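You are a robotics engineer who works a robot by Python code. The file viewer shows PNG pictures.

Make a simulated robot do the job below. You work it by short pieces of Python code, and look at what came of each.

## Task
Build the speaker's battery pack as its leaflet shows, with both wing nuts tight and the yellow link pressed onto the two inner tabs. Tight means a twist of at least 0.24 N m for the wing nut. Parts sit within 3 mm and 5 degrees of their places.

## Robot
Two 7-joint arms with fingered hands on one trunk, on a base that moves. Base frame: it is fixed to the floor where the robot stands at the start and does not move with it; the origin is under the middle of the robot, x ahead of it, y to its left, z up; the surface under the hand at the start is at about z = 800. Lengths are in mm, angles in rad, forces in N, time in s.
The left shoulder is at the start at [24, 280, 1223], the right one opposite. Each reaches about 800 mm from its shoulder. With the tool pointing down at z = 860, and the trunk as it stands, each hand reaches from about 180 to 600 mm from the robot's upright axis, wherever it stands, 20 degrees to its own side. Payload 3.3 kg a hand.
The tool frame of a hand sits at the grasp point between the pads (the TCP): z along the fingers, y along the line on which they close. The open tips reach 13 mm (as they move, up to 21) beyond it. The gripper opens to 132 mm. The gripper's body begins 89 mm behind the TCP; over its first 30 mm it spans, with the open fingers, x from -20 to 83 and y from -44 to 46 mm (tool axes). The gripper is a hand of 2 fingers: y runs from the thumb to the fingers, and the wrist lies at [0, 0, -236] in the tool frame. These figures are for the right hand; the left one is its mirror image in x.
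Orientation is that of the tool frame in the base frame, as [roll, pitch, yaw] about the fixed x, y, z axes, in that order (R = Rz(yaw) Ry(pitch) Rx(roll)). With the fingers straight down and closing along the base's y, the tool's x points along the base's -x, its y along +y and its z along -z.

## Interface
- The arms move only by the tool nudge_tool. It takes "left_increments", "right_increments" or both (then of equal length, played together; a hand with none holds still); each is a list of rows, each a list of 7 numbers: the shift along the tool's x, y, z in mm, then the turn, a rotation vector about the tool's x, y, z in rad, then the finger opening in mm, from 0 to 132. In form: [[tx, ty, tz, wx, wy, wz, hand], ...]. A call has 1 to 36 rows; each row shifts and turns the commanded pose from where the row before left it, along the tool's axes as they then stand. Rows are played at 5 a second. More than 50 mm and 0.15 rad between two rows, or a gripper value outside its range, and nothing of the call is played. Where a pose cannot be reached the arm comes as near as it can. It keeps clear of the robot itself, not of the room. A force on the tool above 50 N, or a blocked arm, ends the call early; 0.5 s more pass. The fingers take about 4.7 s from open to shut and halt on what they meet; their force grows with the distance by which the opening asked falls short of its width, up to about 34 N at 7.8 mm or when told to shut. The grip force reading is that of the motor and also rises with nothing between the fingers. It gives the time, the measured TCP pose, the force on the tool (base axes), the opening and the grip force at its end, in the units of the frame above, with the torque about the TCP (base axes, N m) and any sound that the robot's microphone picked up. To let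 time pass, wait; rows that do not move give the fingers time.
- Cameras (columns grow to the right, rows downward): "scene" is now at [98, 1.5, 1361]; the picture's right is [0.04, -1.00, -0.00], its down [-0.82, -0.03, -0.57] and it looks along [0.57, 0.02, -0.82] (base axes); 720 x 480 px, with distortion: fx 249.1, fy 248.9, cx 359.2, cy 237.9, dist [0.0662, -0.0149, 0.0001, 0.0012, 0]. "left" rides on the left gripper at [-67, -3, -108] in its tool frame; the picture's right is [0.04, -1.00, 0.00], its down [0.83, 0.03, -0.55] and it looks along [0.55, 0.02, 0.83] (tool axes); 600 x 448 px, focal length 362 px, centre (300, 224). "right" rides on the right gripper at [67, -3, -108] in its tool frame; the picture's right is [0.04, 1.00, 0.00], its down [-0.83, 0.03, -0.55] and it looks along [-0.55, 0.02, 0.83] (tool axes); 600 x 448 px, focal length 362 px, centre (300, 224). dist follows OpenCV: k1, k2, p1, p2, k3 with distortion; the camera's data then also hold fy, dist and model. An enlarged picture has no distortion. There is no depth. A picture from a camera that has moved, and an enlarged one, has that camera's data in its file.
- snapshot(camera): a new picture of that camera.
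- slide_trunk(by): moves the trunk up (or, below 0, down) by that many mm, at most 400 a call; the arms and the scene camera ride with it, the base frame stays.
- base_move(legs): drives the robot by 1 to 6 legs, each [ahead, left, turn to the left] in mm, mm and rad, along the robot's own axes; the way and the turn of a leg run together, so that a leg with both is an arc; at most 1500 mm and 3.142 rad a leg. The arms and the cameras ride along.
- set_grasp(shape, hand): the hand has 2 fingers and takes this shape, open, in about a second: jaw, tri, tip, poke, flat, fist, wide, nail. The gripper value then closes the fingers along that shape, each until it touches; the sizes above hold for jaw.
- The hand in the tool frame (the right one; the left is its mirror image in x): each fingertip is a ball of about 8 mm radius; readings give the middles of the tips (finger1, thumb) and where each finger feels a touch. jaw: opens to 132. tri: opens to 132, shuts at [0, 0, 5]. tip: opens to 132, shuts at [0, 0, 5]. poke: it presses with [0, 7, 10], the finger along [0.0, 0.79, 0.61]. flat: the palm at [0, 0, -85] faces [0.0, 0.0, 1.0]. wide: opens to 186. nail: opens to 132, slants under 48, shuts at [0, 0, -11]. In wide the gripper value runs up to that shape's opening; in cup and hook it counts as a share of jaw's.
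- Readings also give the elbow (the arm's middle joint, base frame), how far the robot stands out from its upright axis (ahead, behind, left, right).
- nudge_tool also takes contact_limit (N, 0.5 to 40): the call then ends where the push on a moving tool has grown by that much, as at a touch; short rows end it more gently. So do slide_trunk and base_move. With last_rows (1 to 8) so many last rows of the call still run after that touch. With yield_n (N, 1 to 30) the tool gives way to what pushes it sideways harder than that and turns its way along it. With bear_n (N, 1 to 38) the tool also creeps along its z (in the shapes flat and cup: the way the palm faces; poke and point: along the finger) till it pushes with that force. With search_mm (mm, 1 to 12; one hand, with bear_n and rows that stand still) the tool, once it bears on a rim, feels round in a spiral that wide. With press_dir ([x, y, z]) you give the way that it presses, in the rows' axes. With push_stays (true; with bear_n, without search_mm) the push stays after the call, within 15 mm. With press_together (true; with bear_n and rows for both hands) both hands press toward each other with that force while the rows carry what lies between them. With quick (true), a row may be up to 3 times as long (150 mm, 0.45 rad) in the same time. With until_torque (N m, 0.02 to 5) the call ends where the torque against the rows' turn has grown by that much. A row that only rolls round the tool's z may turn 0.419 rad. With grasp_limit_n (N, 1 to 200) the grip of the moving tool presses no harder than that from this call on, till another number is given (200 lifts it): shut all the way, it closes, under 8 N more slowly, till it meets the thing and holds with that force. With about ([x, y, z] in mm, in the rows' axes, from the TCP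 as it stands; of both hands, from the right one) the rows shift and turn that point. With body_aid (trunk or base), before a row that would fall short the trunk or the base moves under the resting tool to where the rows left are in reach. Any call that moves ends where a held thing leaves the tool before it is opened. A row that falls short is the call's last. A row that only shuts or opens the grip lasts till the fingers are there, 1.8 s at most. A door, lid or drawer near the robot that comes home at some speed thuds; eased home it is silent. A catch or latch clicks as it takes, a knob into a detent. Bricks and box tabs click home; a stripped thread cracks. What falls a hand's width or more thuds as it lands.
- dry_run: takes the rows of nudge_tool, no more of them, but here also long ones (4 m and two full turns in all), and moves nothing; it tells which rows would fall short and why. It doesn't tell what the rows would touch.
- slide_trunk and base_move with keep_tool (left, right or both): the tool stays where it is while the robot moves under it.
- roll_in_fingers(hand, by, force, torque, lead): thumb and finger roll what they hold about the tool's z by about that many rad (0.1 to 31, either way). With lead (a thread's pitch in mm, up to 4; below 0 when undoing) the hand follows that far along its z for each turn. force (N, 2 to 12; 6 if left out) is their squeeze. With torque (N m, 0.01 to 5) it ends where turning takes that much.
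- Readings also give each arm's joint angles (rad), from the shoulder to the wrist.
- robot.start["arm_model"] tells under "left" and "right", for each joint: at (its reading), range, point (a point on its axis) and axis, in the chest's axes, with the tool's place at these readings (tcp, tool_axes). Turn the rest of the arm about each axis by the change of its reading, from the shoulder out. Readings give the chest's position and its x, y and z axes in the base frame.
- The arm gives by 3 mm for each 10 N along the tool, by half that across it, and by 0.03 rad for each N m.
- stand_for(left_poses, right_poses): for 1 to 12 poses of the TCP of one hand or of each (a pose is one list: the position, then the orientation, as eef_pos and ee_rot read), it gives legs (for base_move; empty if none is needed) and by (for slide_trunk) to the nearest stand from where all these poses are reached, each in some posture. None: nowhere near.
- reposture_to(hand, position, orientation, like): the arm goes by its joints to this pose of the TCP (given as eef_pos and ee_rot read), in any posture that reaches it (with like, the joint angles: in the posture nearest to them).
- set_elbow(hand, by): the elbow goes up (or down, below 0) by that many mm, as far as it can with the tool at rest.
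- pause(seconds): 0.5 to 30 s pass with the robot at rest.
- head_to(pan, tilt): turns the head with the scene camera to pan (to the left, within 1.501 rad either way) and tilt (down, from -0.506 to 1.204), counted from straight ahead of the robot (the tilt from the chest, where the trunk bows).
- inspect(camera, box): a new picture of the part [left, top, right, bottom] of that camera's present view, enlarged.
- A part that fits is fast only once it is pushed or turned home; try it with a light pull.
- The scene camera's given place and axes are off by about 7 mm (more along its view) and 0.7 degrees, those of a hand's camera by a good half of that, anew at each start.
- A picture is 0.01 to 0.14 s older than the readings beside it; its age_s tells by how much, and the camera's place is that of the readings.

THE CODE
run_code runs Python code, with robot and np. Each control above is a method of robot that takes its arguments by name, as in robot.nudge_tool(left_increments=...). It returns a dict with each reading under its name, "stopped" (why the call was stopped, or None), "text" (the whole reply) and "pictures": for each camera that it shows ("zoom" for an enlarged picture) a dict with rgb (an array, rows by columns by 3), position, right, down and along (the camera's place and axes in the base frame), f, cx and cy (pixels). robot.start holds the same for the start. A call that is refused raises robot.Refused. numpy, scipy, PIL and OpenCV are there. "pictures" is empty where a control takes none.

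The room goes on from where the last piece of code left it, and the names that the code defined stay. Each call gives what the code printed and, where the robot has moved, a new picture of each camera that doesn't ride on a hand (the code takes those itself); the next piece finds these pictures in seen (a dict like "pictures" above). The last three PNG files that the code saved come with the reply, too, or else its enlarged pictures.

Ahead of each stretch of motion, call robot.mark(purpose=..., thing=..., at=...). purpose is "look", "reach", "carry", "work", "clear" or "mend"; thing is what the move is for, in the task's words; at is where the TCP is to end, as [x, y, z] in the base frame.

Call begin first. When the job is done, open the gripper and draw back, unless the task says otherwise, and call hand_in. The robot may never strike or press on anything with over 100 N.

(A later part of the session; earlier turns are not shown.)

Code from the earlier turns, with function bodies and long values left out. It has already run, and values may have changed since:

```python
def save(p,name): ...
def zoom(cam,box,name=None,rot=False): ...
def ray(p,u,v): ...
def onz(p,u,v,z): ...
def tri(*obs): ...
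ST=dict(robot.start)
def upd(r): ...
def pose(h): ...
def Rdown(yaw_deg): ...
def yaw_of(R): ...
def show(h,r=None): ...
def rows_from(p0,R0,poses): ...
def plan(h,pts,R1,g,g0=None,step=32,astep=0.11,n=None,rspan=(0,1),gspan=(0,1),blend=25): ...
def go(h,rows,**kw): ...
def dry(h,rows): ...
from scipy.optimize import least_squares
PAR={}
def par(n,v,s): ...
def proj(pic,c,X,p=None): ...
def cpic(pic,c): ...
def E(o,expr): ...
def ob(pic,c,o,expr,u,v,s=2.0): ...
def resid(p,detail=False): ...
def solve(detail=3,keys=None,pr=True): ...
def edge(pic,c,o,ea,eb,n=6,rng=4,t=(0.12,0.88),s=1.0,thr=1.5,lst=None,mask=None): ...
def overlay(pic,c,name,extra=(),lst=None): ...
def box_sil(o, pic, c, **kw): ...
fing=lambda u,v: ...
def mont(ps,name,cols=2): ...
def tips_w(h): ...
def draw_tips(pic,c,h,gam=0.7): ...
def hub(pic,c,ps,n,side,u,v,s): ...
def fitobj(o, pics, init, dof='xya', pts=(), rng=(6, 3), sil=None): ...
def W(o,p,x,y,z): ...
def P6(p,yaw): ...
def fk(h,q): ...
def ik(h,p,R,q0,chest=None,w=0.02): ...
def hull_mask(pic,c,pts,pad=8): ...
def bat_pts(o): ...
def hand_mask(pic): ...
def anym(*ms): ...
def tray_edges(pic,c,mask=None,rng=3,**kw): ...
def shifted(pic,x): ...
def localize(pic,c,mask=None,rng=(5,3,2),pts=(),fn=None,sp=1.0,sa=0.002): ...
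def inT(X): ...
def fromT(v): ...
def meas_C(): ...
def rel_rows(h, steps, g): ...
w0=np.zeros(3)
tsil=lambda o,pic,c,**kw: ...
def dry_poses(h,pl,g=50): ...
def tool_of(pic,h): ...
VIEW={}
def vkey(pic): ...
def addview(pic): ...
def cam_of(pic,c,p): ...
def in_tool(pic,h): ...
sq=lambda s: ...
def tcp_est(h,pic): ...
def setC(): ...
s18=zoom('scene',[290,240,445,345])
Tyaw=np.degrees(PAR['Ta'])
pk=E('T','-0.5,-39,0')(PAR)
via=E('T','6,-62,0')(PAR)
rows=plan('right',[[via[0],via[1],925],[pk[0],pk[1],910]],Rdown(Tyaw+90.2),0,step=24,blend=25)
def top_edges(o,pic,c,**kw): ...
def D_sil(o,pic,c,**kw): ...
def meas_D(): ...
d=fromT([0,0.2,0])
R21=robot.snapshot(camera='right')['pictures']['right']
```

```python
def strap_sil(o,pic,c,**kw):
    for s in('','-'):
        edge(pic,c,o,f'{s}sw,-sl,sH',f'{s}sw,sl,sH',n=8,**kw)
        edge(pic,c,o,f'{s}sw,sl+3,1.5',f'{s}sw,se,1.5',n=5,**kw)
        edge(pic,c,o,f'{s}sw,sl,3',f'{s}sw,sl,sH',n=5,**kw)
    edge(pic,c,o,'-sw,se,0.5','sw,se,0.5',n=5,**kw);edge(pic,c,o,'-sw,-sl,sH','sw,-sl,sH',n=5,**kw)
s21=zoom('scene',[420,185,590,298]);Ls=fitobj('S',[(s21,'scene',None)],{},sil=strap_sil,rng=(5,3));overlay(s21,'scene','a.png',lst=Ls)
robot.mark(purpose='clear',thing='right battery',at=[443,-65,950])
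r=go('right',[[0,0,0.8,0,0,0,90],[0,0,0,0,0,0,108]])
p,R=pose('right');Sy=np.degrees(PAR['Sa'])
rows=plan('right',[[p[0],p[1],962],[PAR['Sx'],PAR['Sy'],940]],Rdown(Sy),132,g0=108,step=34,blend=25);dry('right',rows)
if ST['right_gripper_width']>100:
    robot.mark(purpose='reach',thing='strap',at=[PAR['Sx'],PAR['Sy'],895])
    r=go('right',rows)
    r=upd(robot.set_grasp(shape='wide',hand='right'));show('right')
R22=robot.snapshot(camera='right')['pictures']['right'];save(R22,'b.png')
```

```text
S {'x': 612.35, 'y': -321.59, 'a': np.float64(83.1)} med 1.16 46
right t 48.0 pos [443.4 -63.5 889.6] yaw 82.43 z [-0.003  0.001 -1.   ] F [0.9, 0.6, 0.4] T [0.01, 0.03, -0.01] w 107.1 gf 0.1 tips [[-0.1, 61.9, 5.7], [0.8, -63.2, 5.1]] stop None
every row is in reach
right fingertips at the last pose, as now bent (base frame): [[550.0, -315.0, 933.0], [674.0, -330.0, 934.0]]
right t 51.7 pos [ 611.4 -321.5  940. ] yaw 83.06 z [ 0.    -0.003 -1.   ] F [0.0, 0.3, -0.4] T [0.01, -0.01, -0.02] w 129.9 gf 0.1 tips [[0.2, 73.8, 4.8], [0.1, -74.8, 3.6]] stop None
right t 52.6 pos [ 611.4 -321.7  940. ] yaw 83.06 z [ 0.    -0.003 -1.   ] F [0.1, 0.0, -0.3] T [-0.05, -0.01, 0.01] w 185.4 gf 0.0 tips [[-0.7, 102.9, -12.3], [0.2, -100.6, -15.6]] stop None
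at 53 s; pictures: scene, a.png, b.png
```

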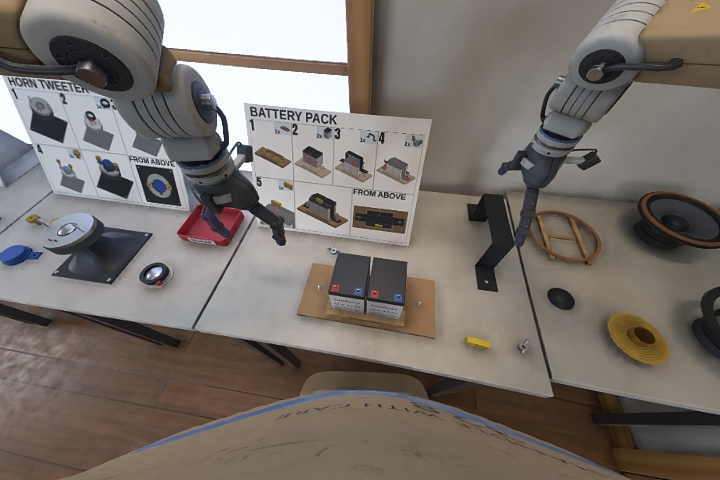

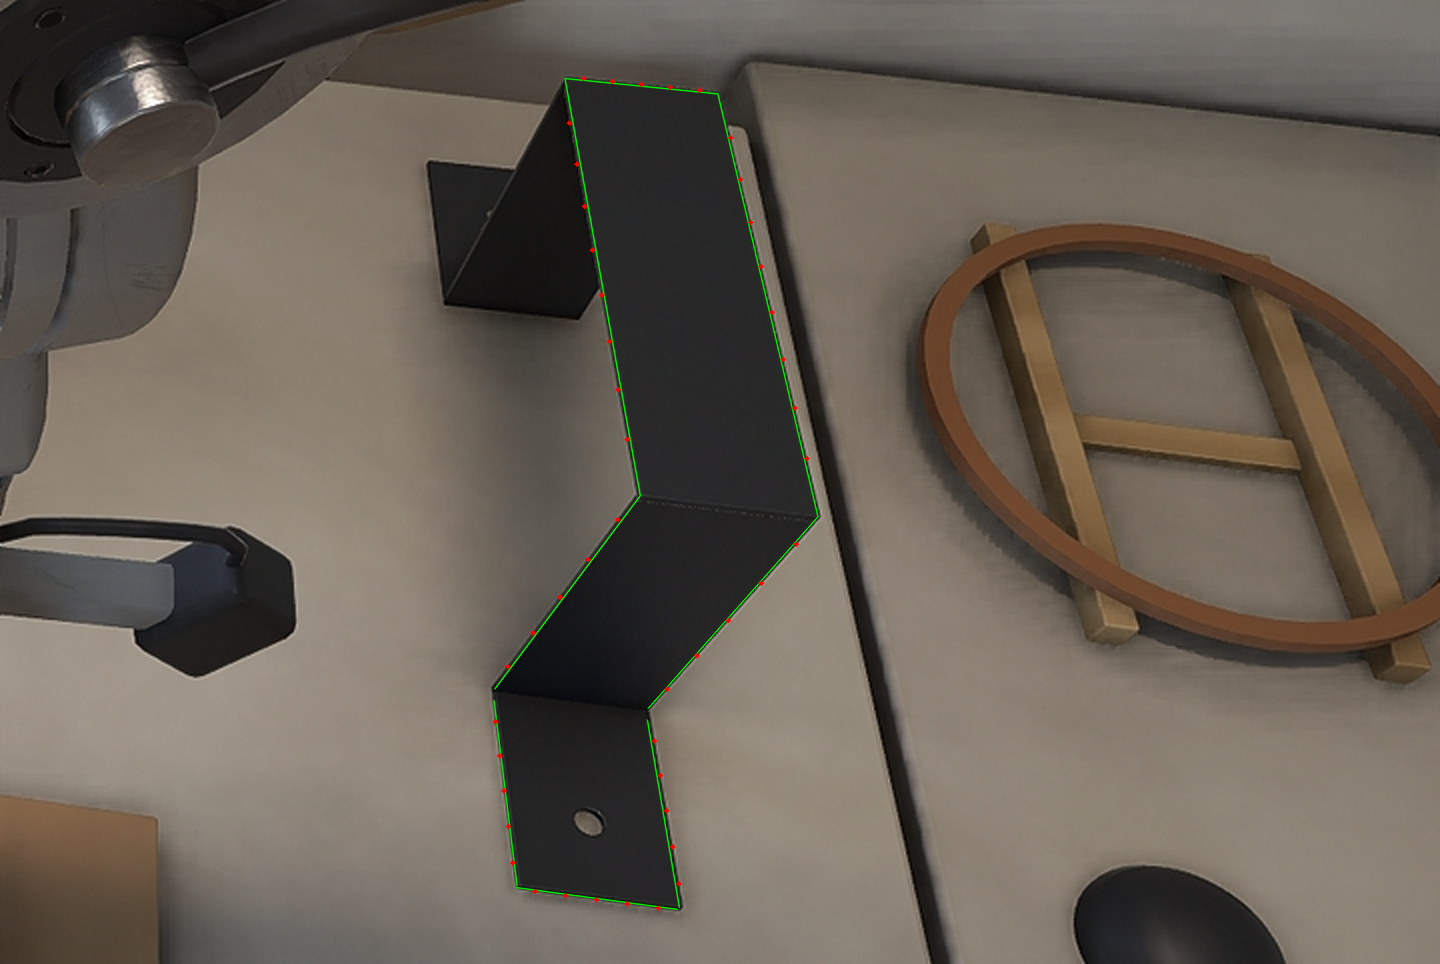

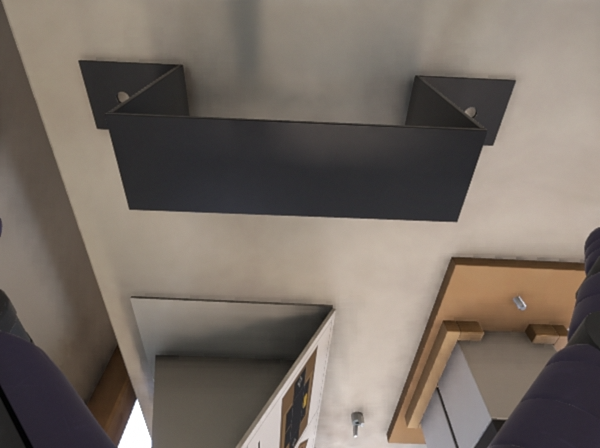

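```python
def fitkeys(keys,mk,rng=(5,3,2),pts=(),sc=None,pri=None):
    for rg in rng:
        L=[];mk(L,rg)
        def f(x):
            p={**PAR,**dict(zip(keys,x))};out=[]
            for pic,c,fa,fb,uvs,s,l in L:
                a,b=proj(pic,c,np.array([fa(p),fb(p)]),p);d=(b-a)/np.linalg.norm(b-a);out+=list((uvs-a)@np.array([-d[1],d[0]])/s)
            for pic,c,fn,u,v in pts: out+=list((proj(pic,c,fn(p),p)[0]-[u,v])/0.7)
            for k,(m,s) in (pri or {}).items(): out.append((p[k]-m)/s)
            return np.array(out)
        s=least_squares(f,[PAR[k] for k in keys],loss='soft_l1',x_scale='jac');PAR.update(dict(zip(keys,map(float,s.x))))
    print({k:round(np.degrees(PAR[k]) if len(k)==2 and k[1] in 'apq' else PAR[k],2) for k in keys},'med',np.median(abs(s.fun)).round(2),len(s.fun));return L
def strap_hand(o,pic,c,**kw):
    for s in('','-'):
        edge(pic,c,o,f'{s}sw,-sl,sH',f'{s}sw,sl,sH',n=8,**kw) if s=='' else edge(pic,c,o,'-sw,-sl,sH-2','-sw,sl,sH-2',n=8,t=(.25,.75),**kw)
        edge(pic,c,o,f'-sw,{s}sl,0',f'-sw,{s}se,0',n=5,**kw)
        edge(pic,c,o,f'-sw,{s}se,2',f'sw,{s}se,2',n=5,**kw)
        edge(pic,c,o,f'-sw,{s}sl,sH',f'sw,{s}sl,sH',n=5,t=(.3,.9),**kw)
        edge(pic,c,o,f'-sw,{s}(sl-2),0',f'sw,{s}(sl-2),0',n=4,t=(.1,.6),**kw)
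r22=zoom('right',[60,0,540,358]);addview(r22);vn=VIEW[vkey(r22)]
PAR['sw']=22.2
Ls=fitkeys(['Sx','Sy','Sa','sw','sl','se','sH']+[f'{vn}_{i}' for i in range(3)],lambda L,rg:(strap_sil('S',s21,'scene',lst=L,rng=rg),strap_hand('S',r22,'right',lst=L,rng=rg)),rng=(7,4,2),pri={f'{vn}_{i}':(0,.7) for i in range(3)})
overlay(r22,'right','a.png',lst=Ls)
print(inT(E('S','0,0,0')(PAR)),tcp_est('right',r22))
cs=cpic(s21,'scene');h=[onz(cs,u/2,v/2,802) for u,v in((573,820),(606,824),(590,807),(590,837))];print(h,np.linalg.norm(np.mean(h,0)[:2]-[PAR['Sx'],PAR['Sy']]))
p,R=pose('right');print('top in tool',R.inv().apply(E('S','0,0,sH')(PAR)-cam_of(r22,'right',PAR)[0])+cam_of(in_tool(r22,'right'),'right',PAR)[0])
zoom('scene',[470,130,650,260],'b.png');
```

```text
{'Sx': 612.98, 'Sy': -321.71, 'Sa': np.float64(83.1), 'sw': 22.17, 'sl': 75.84, 'se': 138.23, 'sH': 103.82, 'v7_0': 0.21, 'v7_1': -0.24, 'v7_2': -0.65} med 0.39 103
[ 204.313 -270.128    0.   ] [ 611.273 -322.091  940.249]
[array([ 498.834, -304.103,  802.   ]), array([ 497.866, -313.074,  802.   ]), array([ 503.039, -309.927,  802.   ]), array([ 493.71 , -307.548,  802.   ])] 115.3578045464619
top in tool [-1.66  -1.896 36.912]
at 53 s; pictures: a.png, b.png
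```

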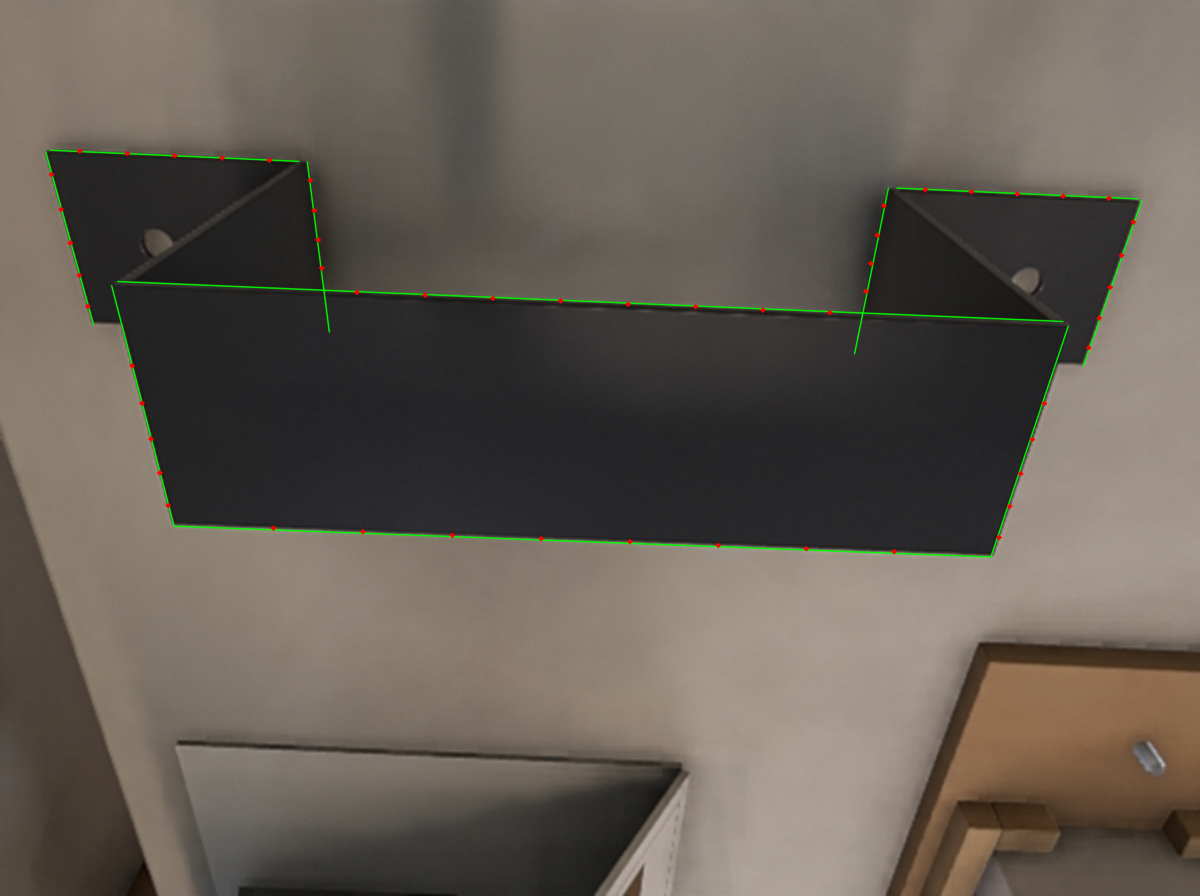

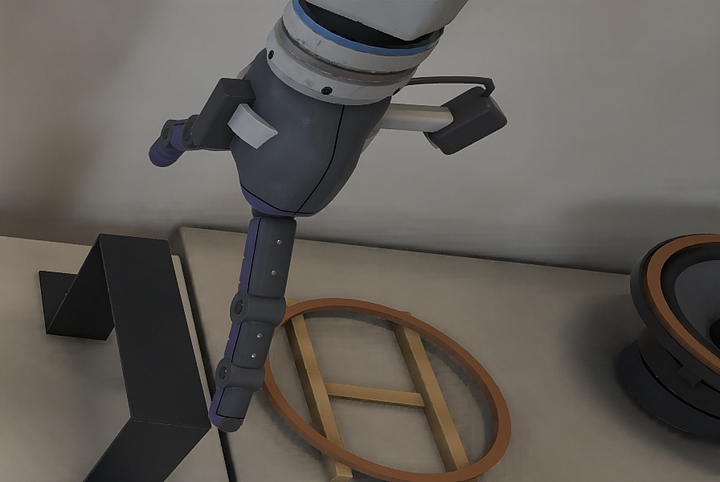

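```python
robot.mark(purpose='reach',thing='strap',at=[613,-321.5,888])
r=go('right',plan('right',[[613.2,-321.3,888]],Rdown(83.1),167,g0=186,step=20),contact_limit=5)
R23=robot.snapshot(camera='right')['pictures']['right']
def to_tool(X,pic,h):
    o,Rm=cam_of(pic,h,PAR);o2,R2=cam_of(in_tool(pic,h),h,PAR);return o2+R2@(Rm.T@(np.array(X)-o))
for k in 'xya': PAR['U'+k]=PAR['S'+k]
PAR['Uz']=0
Ls=fitkeys(['Ux','Uy','Uz','Ua'],lambda L,rg:strap_hand('U',R23,'right',lst=L,rng=rg),rng=(6,3,2));overlay(R23,'right','a.png',lst=Ls)
print('top in tool',to_tool(E('U','0,0,sH')(PAR),R23,'right'),tcp_est('right',R23))
```

```text
right t 55.0 pos [ 614.3 -322.3  886.8] yaw 83.06 z [-0.002 -0.003 -1.   ] F [0.5, 0.7, -0.7] T [0.02, -0.02, -0.02] w 168.2 gf 0.0 tips [[-0.1, 90.4, -5.8], [-0.1, -91.9, -7.1]] stop None
{'Ux': 613.14, 'Uy': -320.89, 'Uz': -0.17, 'Ua': np.float64(83.07)} med 0.54 52
top in tool [  0.581   0.214 -16.656] [ 613.756 -321.377  886.952]
at 55 s; pictures: scene, a.png
```

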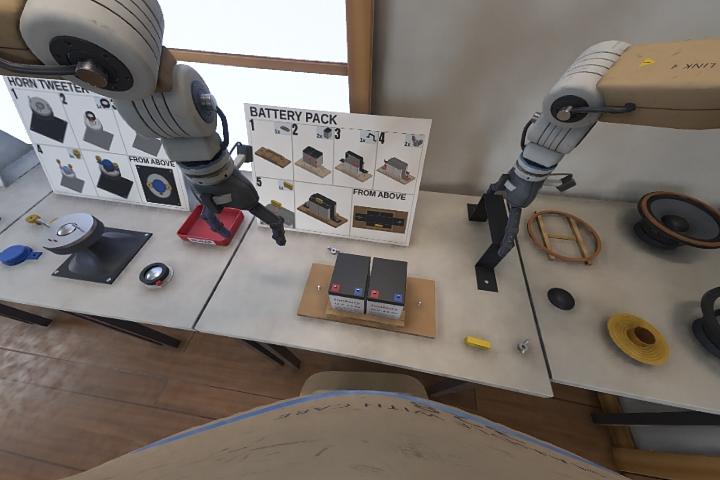

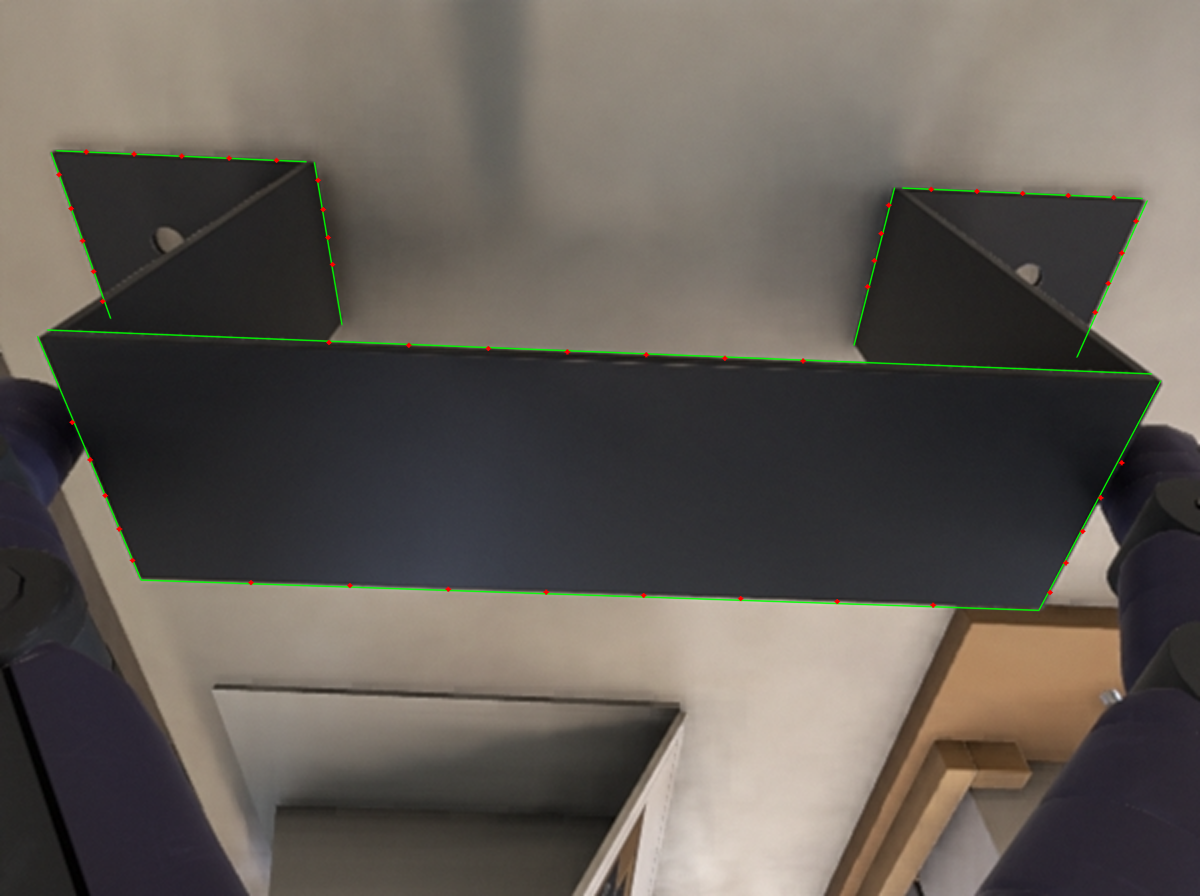

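```python
r=go('right',[[0.4,0,-3,0,0,0,160],[0,0,0,0,0,0,0]],grasp_limit_n=22);print(ST.get('right_touch'))
R24=robot.snapshot(camera='right')['pictures']['right']
if ST['right_finger_force']>8 and 135<ST['right_gripper_width']<165:
    robot.mark(purpose='carry',thing='strap',at=[447,-26.5,902])
    r=go('right',rel_rows('right',[([0,0,6],w0),([0,0,18],w0),([-3,0,34],w0)],0));print(ST.get('right_touch'))
R25=robot.snapshot(camera='right')['pictures']['right'];mont([R24,R25],'b.png')
PAR.update(Ux=PAR['Sx']-3,Uy=PAR['Sy'],Uz=34,Up=0,Uq=0)
Ls=fitkeys(['Ux','Uy','Uz','Ua','Up','Uq'],lambda L,rg:strap_hand('U',R25,'right',lst=L,rng=rg),rng=(9,5,3,2));overlay(R25,'right','a.png',lst=Ls)
print('top in tool',to_tool(E('U','0,0,sH')(PAR),R25,'right'),'holes',to_tool(E('U','0,sy,0')(PAR),R25,'right'),to_tool(E('U','0,-sy,0')(PAR),R25,'right'))
```

```text
right t 56.4 pos [ 614.5 -321.6  890.6] yaw 83.17 z [-0.002  0.007 -1.   ] F [-1.0, -0.1, 1.7] T [-0.02, 0.04, 0.0] w 156.7 gf 21.9 tips [[0.2, 83.1, -0.8], [0.2, -82.0, -0.7]] stop None
[[0.5, 76.0, -12.8], [0.2, -74.7, -12.9]]
right t 57.7 pos [ 610.5 -322.   924.4] yaw 83.17 z [-0.004  0.007 -1.   ] F [0.6, 0.4, 0.6] T [0.02, -0.03, -0.01] w 101.0 gf 0.1 tips [[-0.1, 43.0, 8.2], [0.1, -62.3, 7.6]] stop stopped in row 3 (right hand): the held thing left the tool; the commanded pose is now the measured one
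[[0.5, 76.0, -12.8], [0.2, -74.7, -12.9]]
{'Ux': 615.14, 'Uy': -315.88, 'Uz': 35.11, 'Ua': np.float64(75.78), 'Up': np.float64(-2.24), 'Uq': np.float64(-6.45)} med 0.6 11
top in tool [  6.113  -0.25  -13.152] holes [-18.838 107.826  94.912] [  11.01  -119.816   85.137]
at 58 s; pictures: scene, b.png, a.png
```

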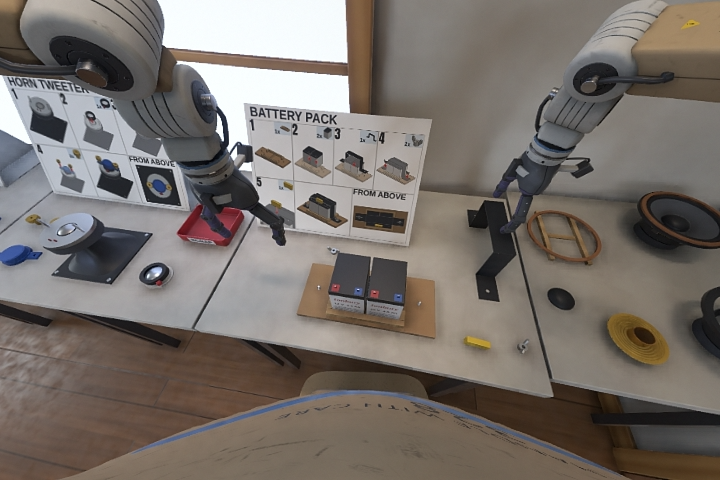

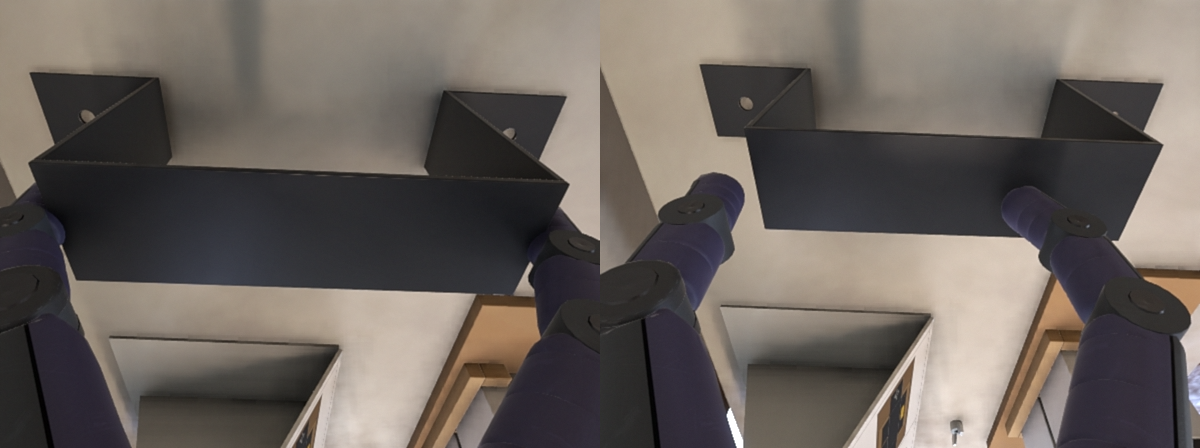

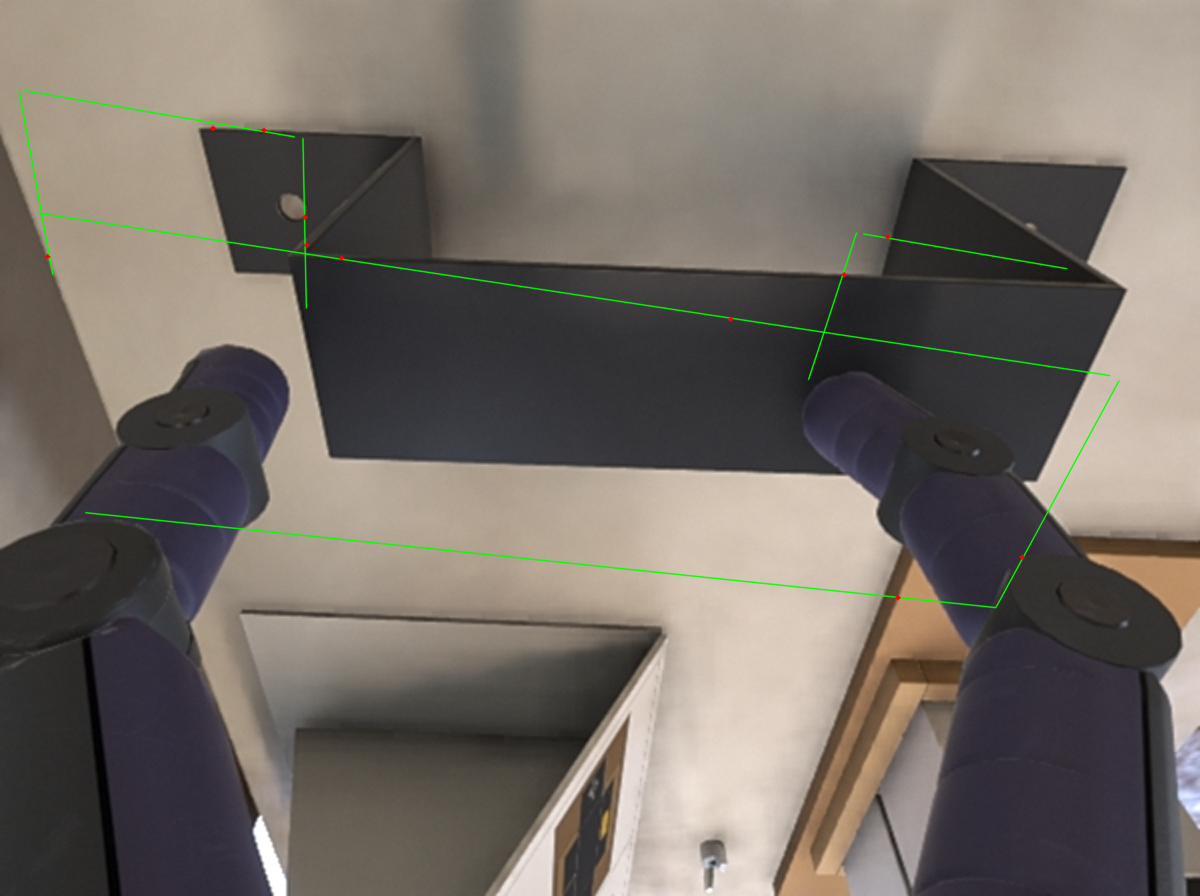

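```python
print([l for l in r['text'].split('\n') if not l.startswith(('left','right_','chest'))])
PAR['Sx']-=24;PAR['Sy']+=2
r26=zoom('right',[80,0,600,388]);s26=zoom('scene',[420,195,590,308])
Ls=fitkeys(['Sx','Sy','Sa'],lambda L,rg:strap_hand('S',r26,'right',lst=L,rng=rg),rng=(12,7,4,2));overlay(r26,'right','a.png',lst=Ls)
Ls=fitobj('S',[(s26,'scene',lambda u,v:u>315 and v<190)],{},sil=strap_sil,rng=(5,3));overlay(s26,'scene','b.png',lst=Ls)
Sy=np.degrees(PAR['Sa'])-90;c=[PAR['Sx'],PAR['Sy']]
dry_poses('right',[([*c,930],Sy),([*c,907],Sy),([*c,1030],Sy),([447,-26.5,1040],82.3),([447,-26.5,925],82.3)])
```

```text
['t: 57.7', "right joints allow a turn about the tool's z of: [3.84, -2.443]", 'trunk travel left (down, up): [-504.0, 257.0]', 'robot x, y, heading: [119.8, -23.0, 0.006]', 'stands out: [557.0, 309.0, 458.0, 453.0]', 'head pan, tilt: [0.037, 0.956]', 'stopped in row 3 (right hand): the held thing left the tool; the commanded pose is now the measured one']
{'Sx': 589.91, 'Sy': -316.99, 'Sa': np.float64(83.36)} med 0.45 47
S {'x': 589.61, 'y': -317.44, 'a': np.float64(83.46)} med 0.29 37
every row is in reach
right fingertips at the last pose, as now bent (base frame): [[441.0, -25.0, 919.0], [463.0, -28.0, 920.0]]
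at 61 s; pictures: scene, a.png, b.png
```

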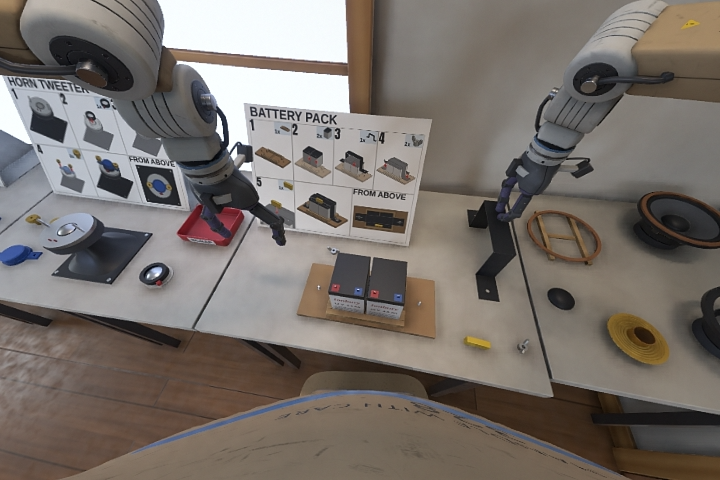

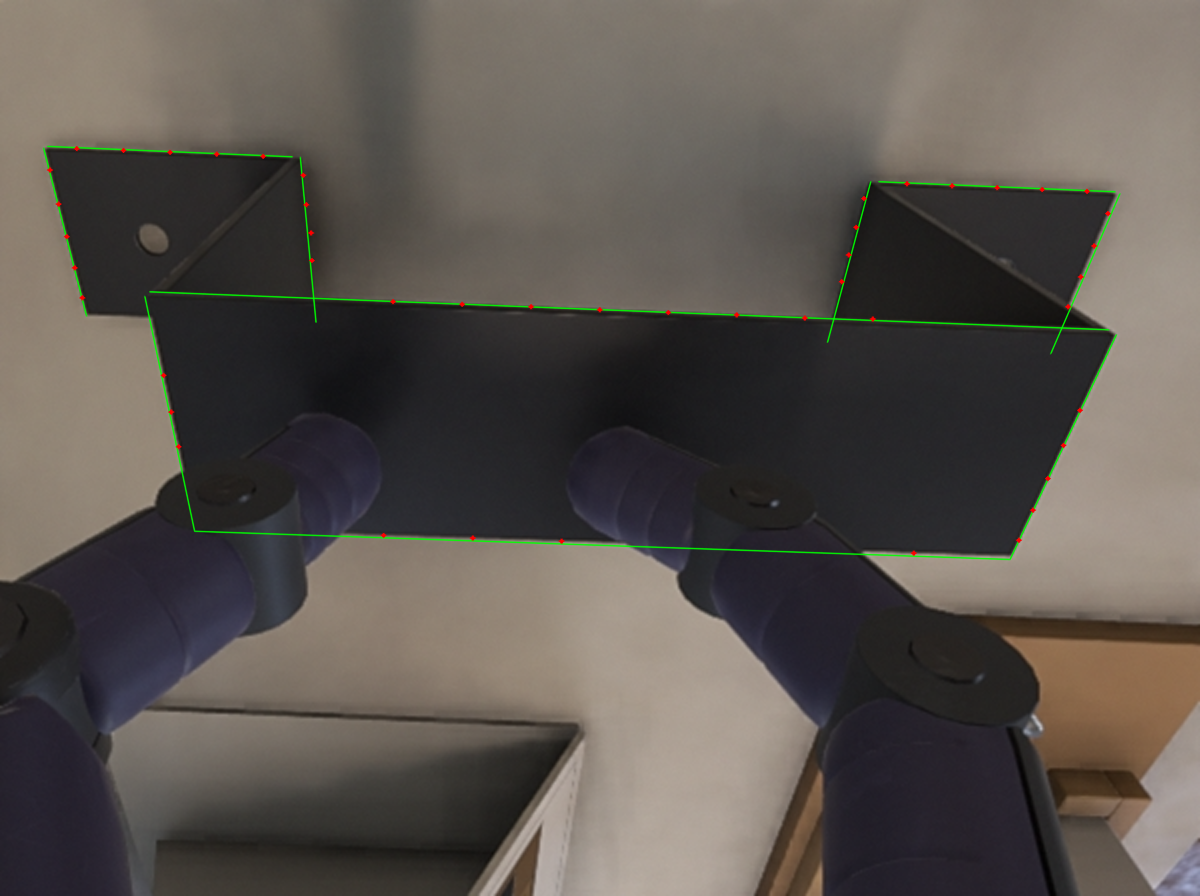

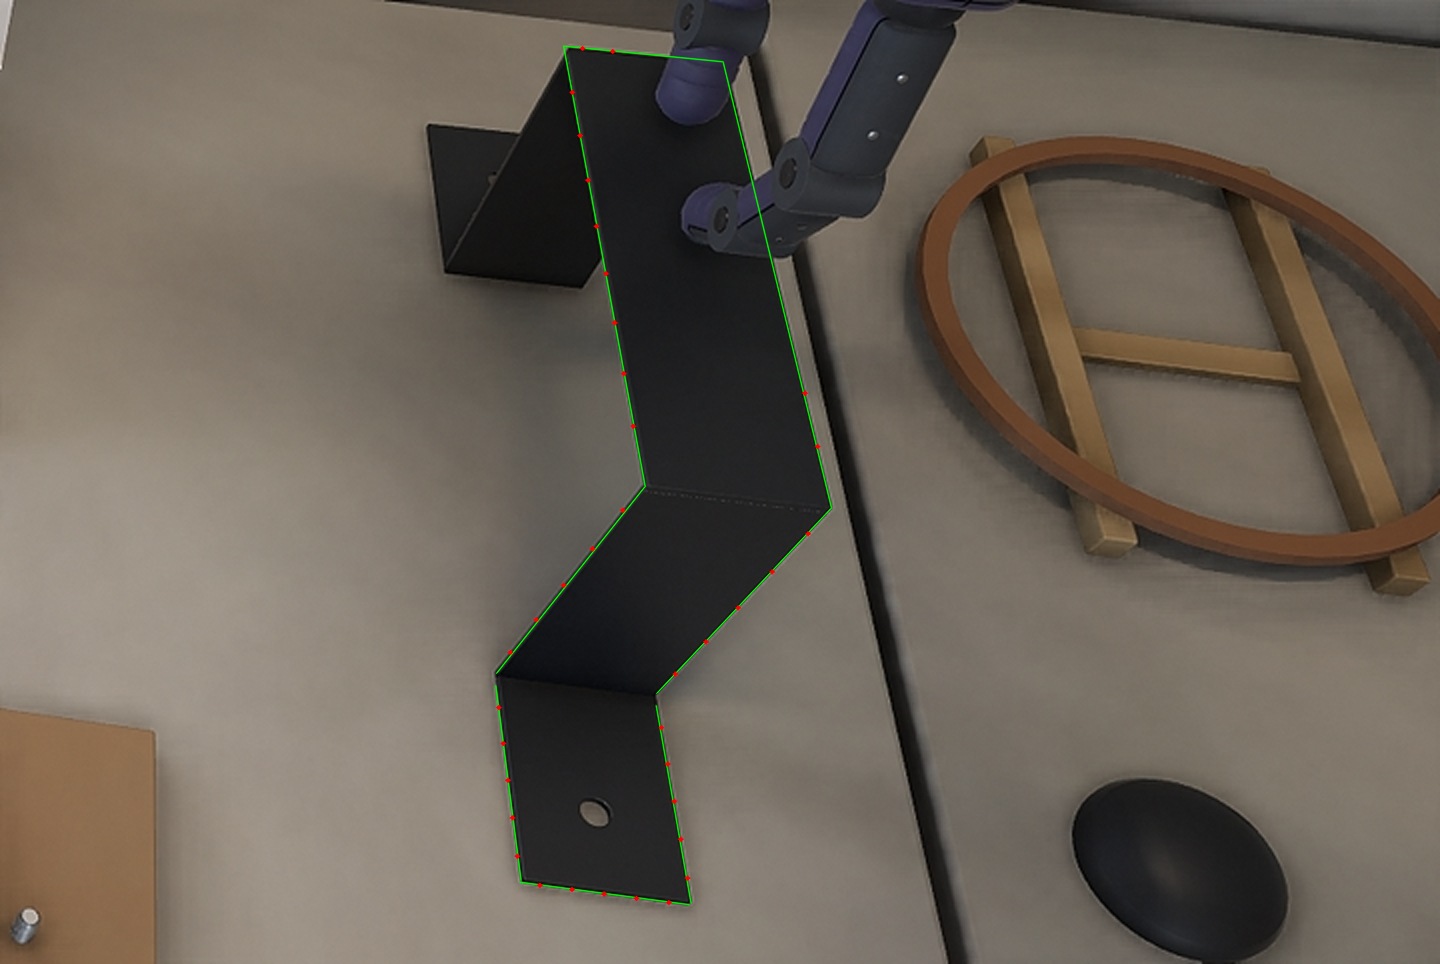

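```python
robot.mark(purpose='mend',thing='strap',at=[589.7,-317.3,907])
r=go('right',[[0,4,-10,0,0,0,30]],grasp_limit_n=200)
r=upd(robot.set_grasp(shape='jaw',hand='right'));show('right')
rows=plan('right',[[589.7,-317.3,926]],Rdown(Sy),60,g0=132,astep=0.135);dry('right',rows)
r=go('right',rows)
def strap_cross(o,pic,c,**kw):
    for s in('','-'):
        edge(pic,c,o,f'{s}sw,-sl,sH',f'{s}sw,sl,sH',n=12,t=(.04,.96),**kw)
        edge(pic,c,o,f'-sw,{s}sl,sH',f'sw,{s}sl,sH',n=6,**kw)
R27=robot.snapshot(camera='right')['pictures']['right']
PAR.update(Ux=PAR['Sx'],Uy=PAR['Sy'],Uz=0,Ua=PAR['Sa'],Up=0,Uq=0)
Ls=fitkeys(['Ux','Uy','Uz','Ua'],lambda L,rg:strap_cross('U',R27,'right',lst=L,rng=rg),rng=(8,4,2));overlay(R27,'right','a.png',lst=Ls)
print('top in tool',to_tool(E('U','0,0,sH')(PAR),R27,'right'),tcp_est('right',R27))
```

```text
right t 61.2 pos [ 605.8 -319.7  935.2] yaw 83.17 z [ 0.     0.007 -1.   ] F [0.3, 0.1, -0.4] T [0.0, 0.02, -0.02] w 27.4 gf 0.1 tips [[0.0, 21.4, 5.2], [0.4, -23.0, 5.2]] stop None
right t 62.1 pos [ 605.7 -320.1  935.5] yaw 83.17 z [-0.002  0.007 -1.   ] F [-0.1, 0.2, -0.3] T [-0.01, 0.01, 0.02] w 124.9 gf 0.0 tips [[0.2, 73.0, 6.1], [0.0, -73.4, 5.9]] stop None
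every row is in reach
right fingertips at the last pose, as now bent (base frame): [[598.0, -246.0, 920.0], [581.0, -393.0, 921.0]]
right t 65.5 pos [ 589.3 -318.2  926.2] yaw -6.68 z [ 0.001 -0.002 -1.   ] F [-0.1, 0.6, 0.2] T [-0.03, 0.0, 0.01] w 50.4 gf 0.0 tips [[0.0, 32.0, 5.3], [0.5, -34.5, 5.0]] stop None
{'Ux': 590.71, 'Uy': -317.52, 'Uz': -1.73, 'Ua': np.float64(83.21)} med 0.08 28
top in tool [-1.494  0.743 24.075] [ 589.129 -318.248  926.231]
at 66 s; pictures: scene, a.png
```

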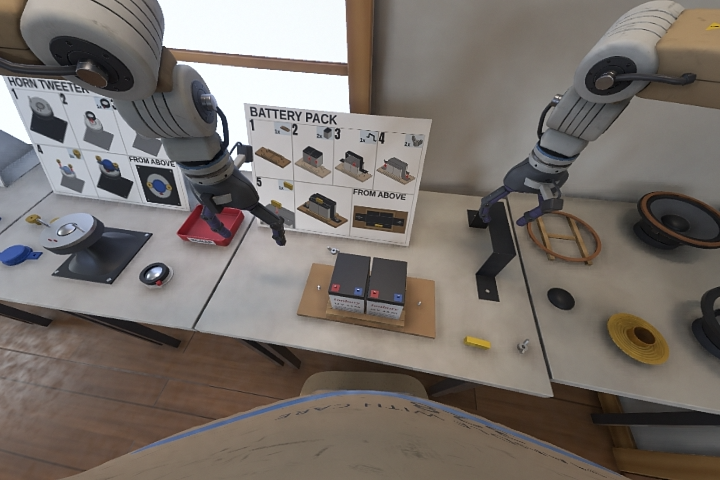

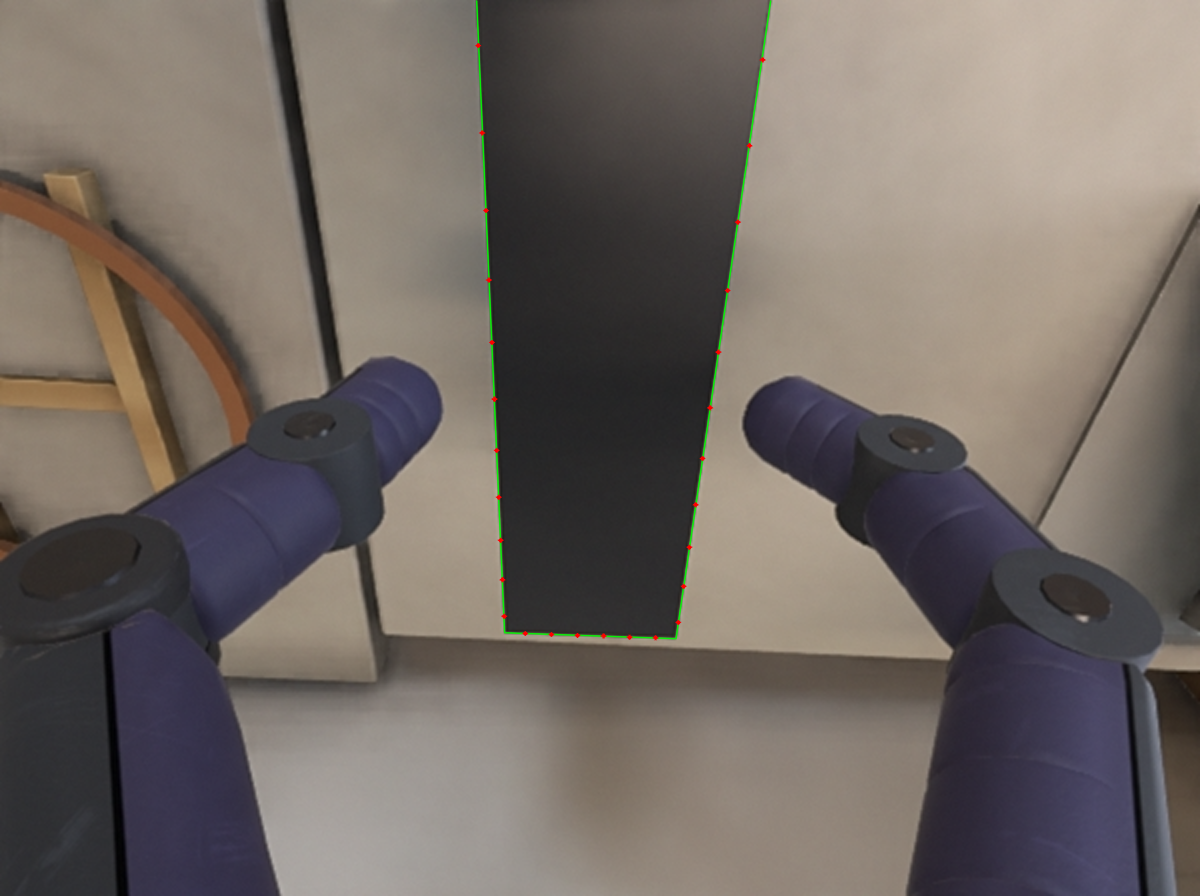

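```python
robot.mark(purpose='reach',thing='strap',at=[589.7,-317,906])
r=go('right',[[0,0.8,3,0,0,0,58],[0,0.6,5,0,0,0,58],[0,0,7,0,0,0,58],[0,0,5,0,0,0,58]],contact_limit=4)
R28=robot.snapshot(camera='right')['pictures']['right'];PAR['Uz']=-0.4
Ls=fitkeys(['Ux','Uy','Uz','Ua'],lambda L,rg:strap_cross('U',R28,'right',lst=L,rng=rg),rng=(8,4,2));overlay(R28,'right','a.png',lst=Ls)
print('top in tool',to_tool(E('U','0,0,sH')(PAR),R28,'right'),tcp_est('right',R28))
zoom('scene',[455,185,555,255],'b.png');
```

```text
right t 66.9 pos [ 589.1 -317.5  905.6] yaw -6.62 z [ 0.001  0.    -1.   ] F [0.3, 0.0, -0.1] T [0.03, 0.01, 0.01] w 58.4 gf 0.1 tips [[0.1, 37.4, 4.4], [0.4, -37.7, 5.6]] stop None
{'Ux': 590.03, 'Uy': -316.74, 'Uz': -1.31, 'Ua': np.float64(83.18)} med 0.09 28
top in tool [-0.648 -0.292  3.131] [ 589.295 -316.998  905.734]
at 67 s; pictures: scene, a.png, b.png
```

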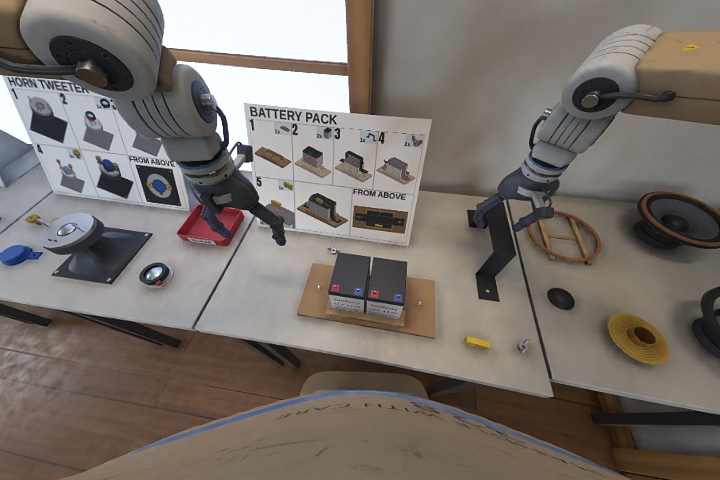

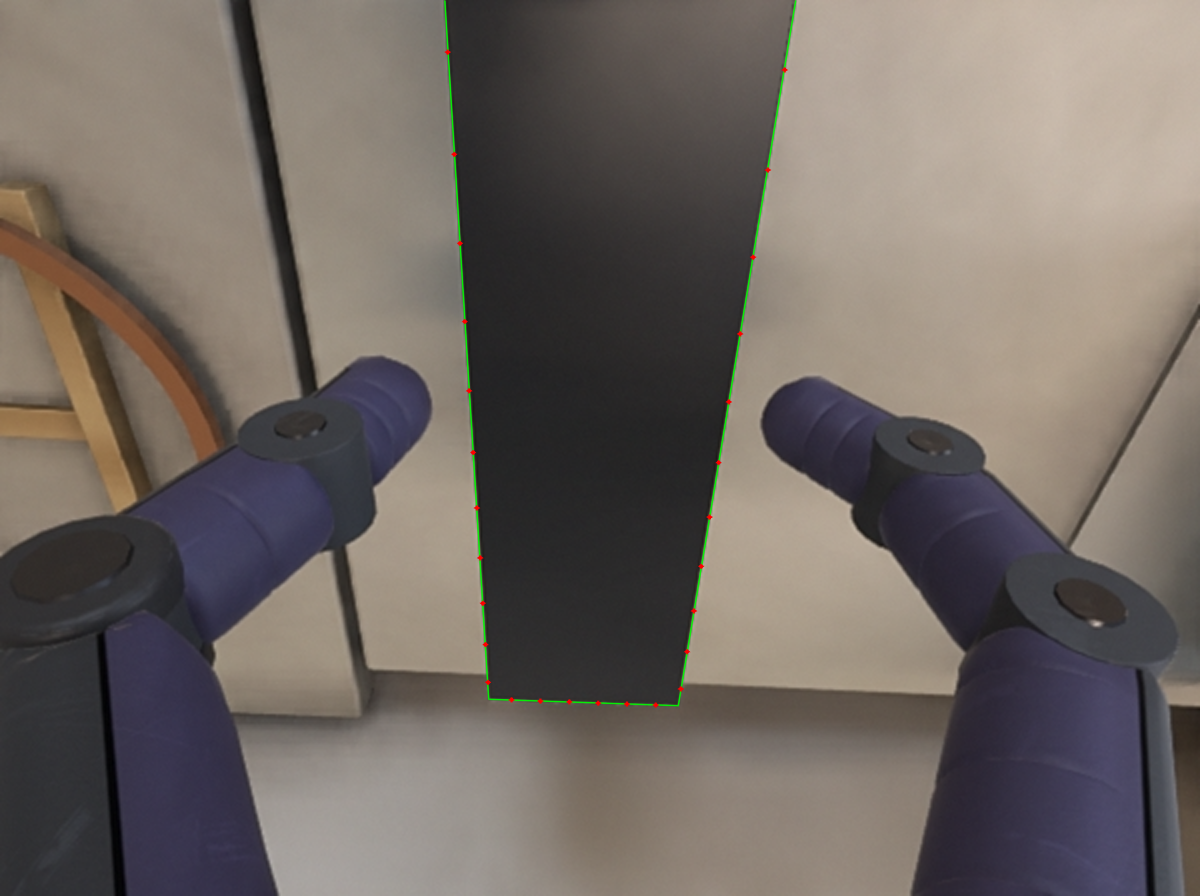

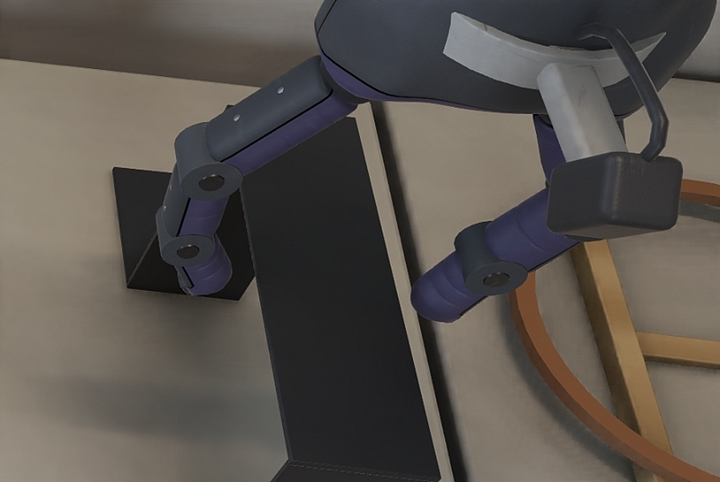

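```python
r=go('right',[[0,0,0,0,0,0,28]]);print(r.get('right_touch'))
R29=robot.snapshot(camera='right')['pictures']['right']
if ST['right_finger_force']>15 and 30<ST['right_gripper_width']<48:
    robot.mark(purpose='carry',thing='strap',at=[447,-26.5,925])
    r=go('right',rel_rows('right',[([0,0,2],w0),([0,0,6],w0),([0,0,14],w0)],28));print(r.get('right_touch'))
R30=robot.snapshot(camera='right')['pictures']['right'];mont([R29,R30],'b.png');s30=zoom('scene',[420,195,590,308],'a.png')
```

```text
right t 69.0 pos [ 589.6 -317.1  905.6] yaw -6.57 z [ 0.002 -0.001 -1.   ] F [-0.2, 0.4, -0.2] T [-0.08, -0.01, 0.01] w 9.3 gf 1.3 tips [[-0.2, 12.9, 4.9], [0.7, -12.0, 3.4]] stop None
[[-0.8, 27.6, -23.8], [0.2, -15.3, -16.0]]
at 69 s; pictures: scene, b.png, a.png
```

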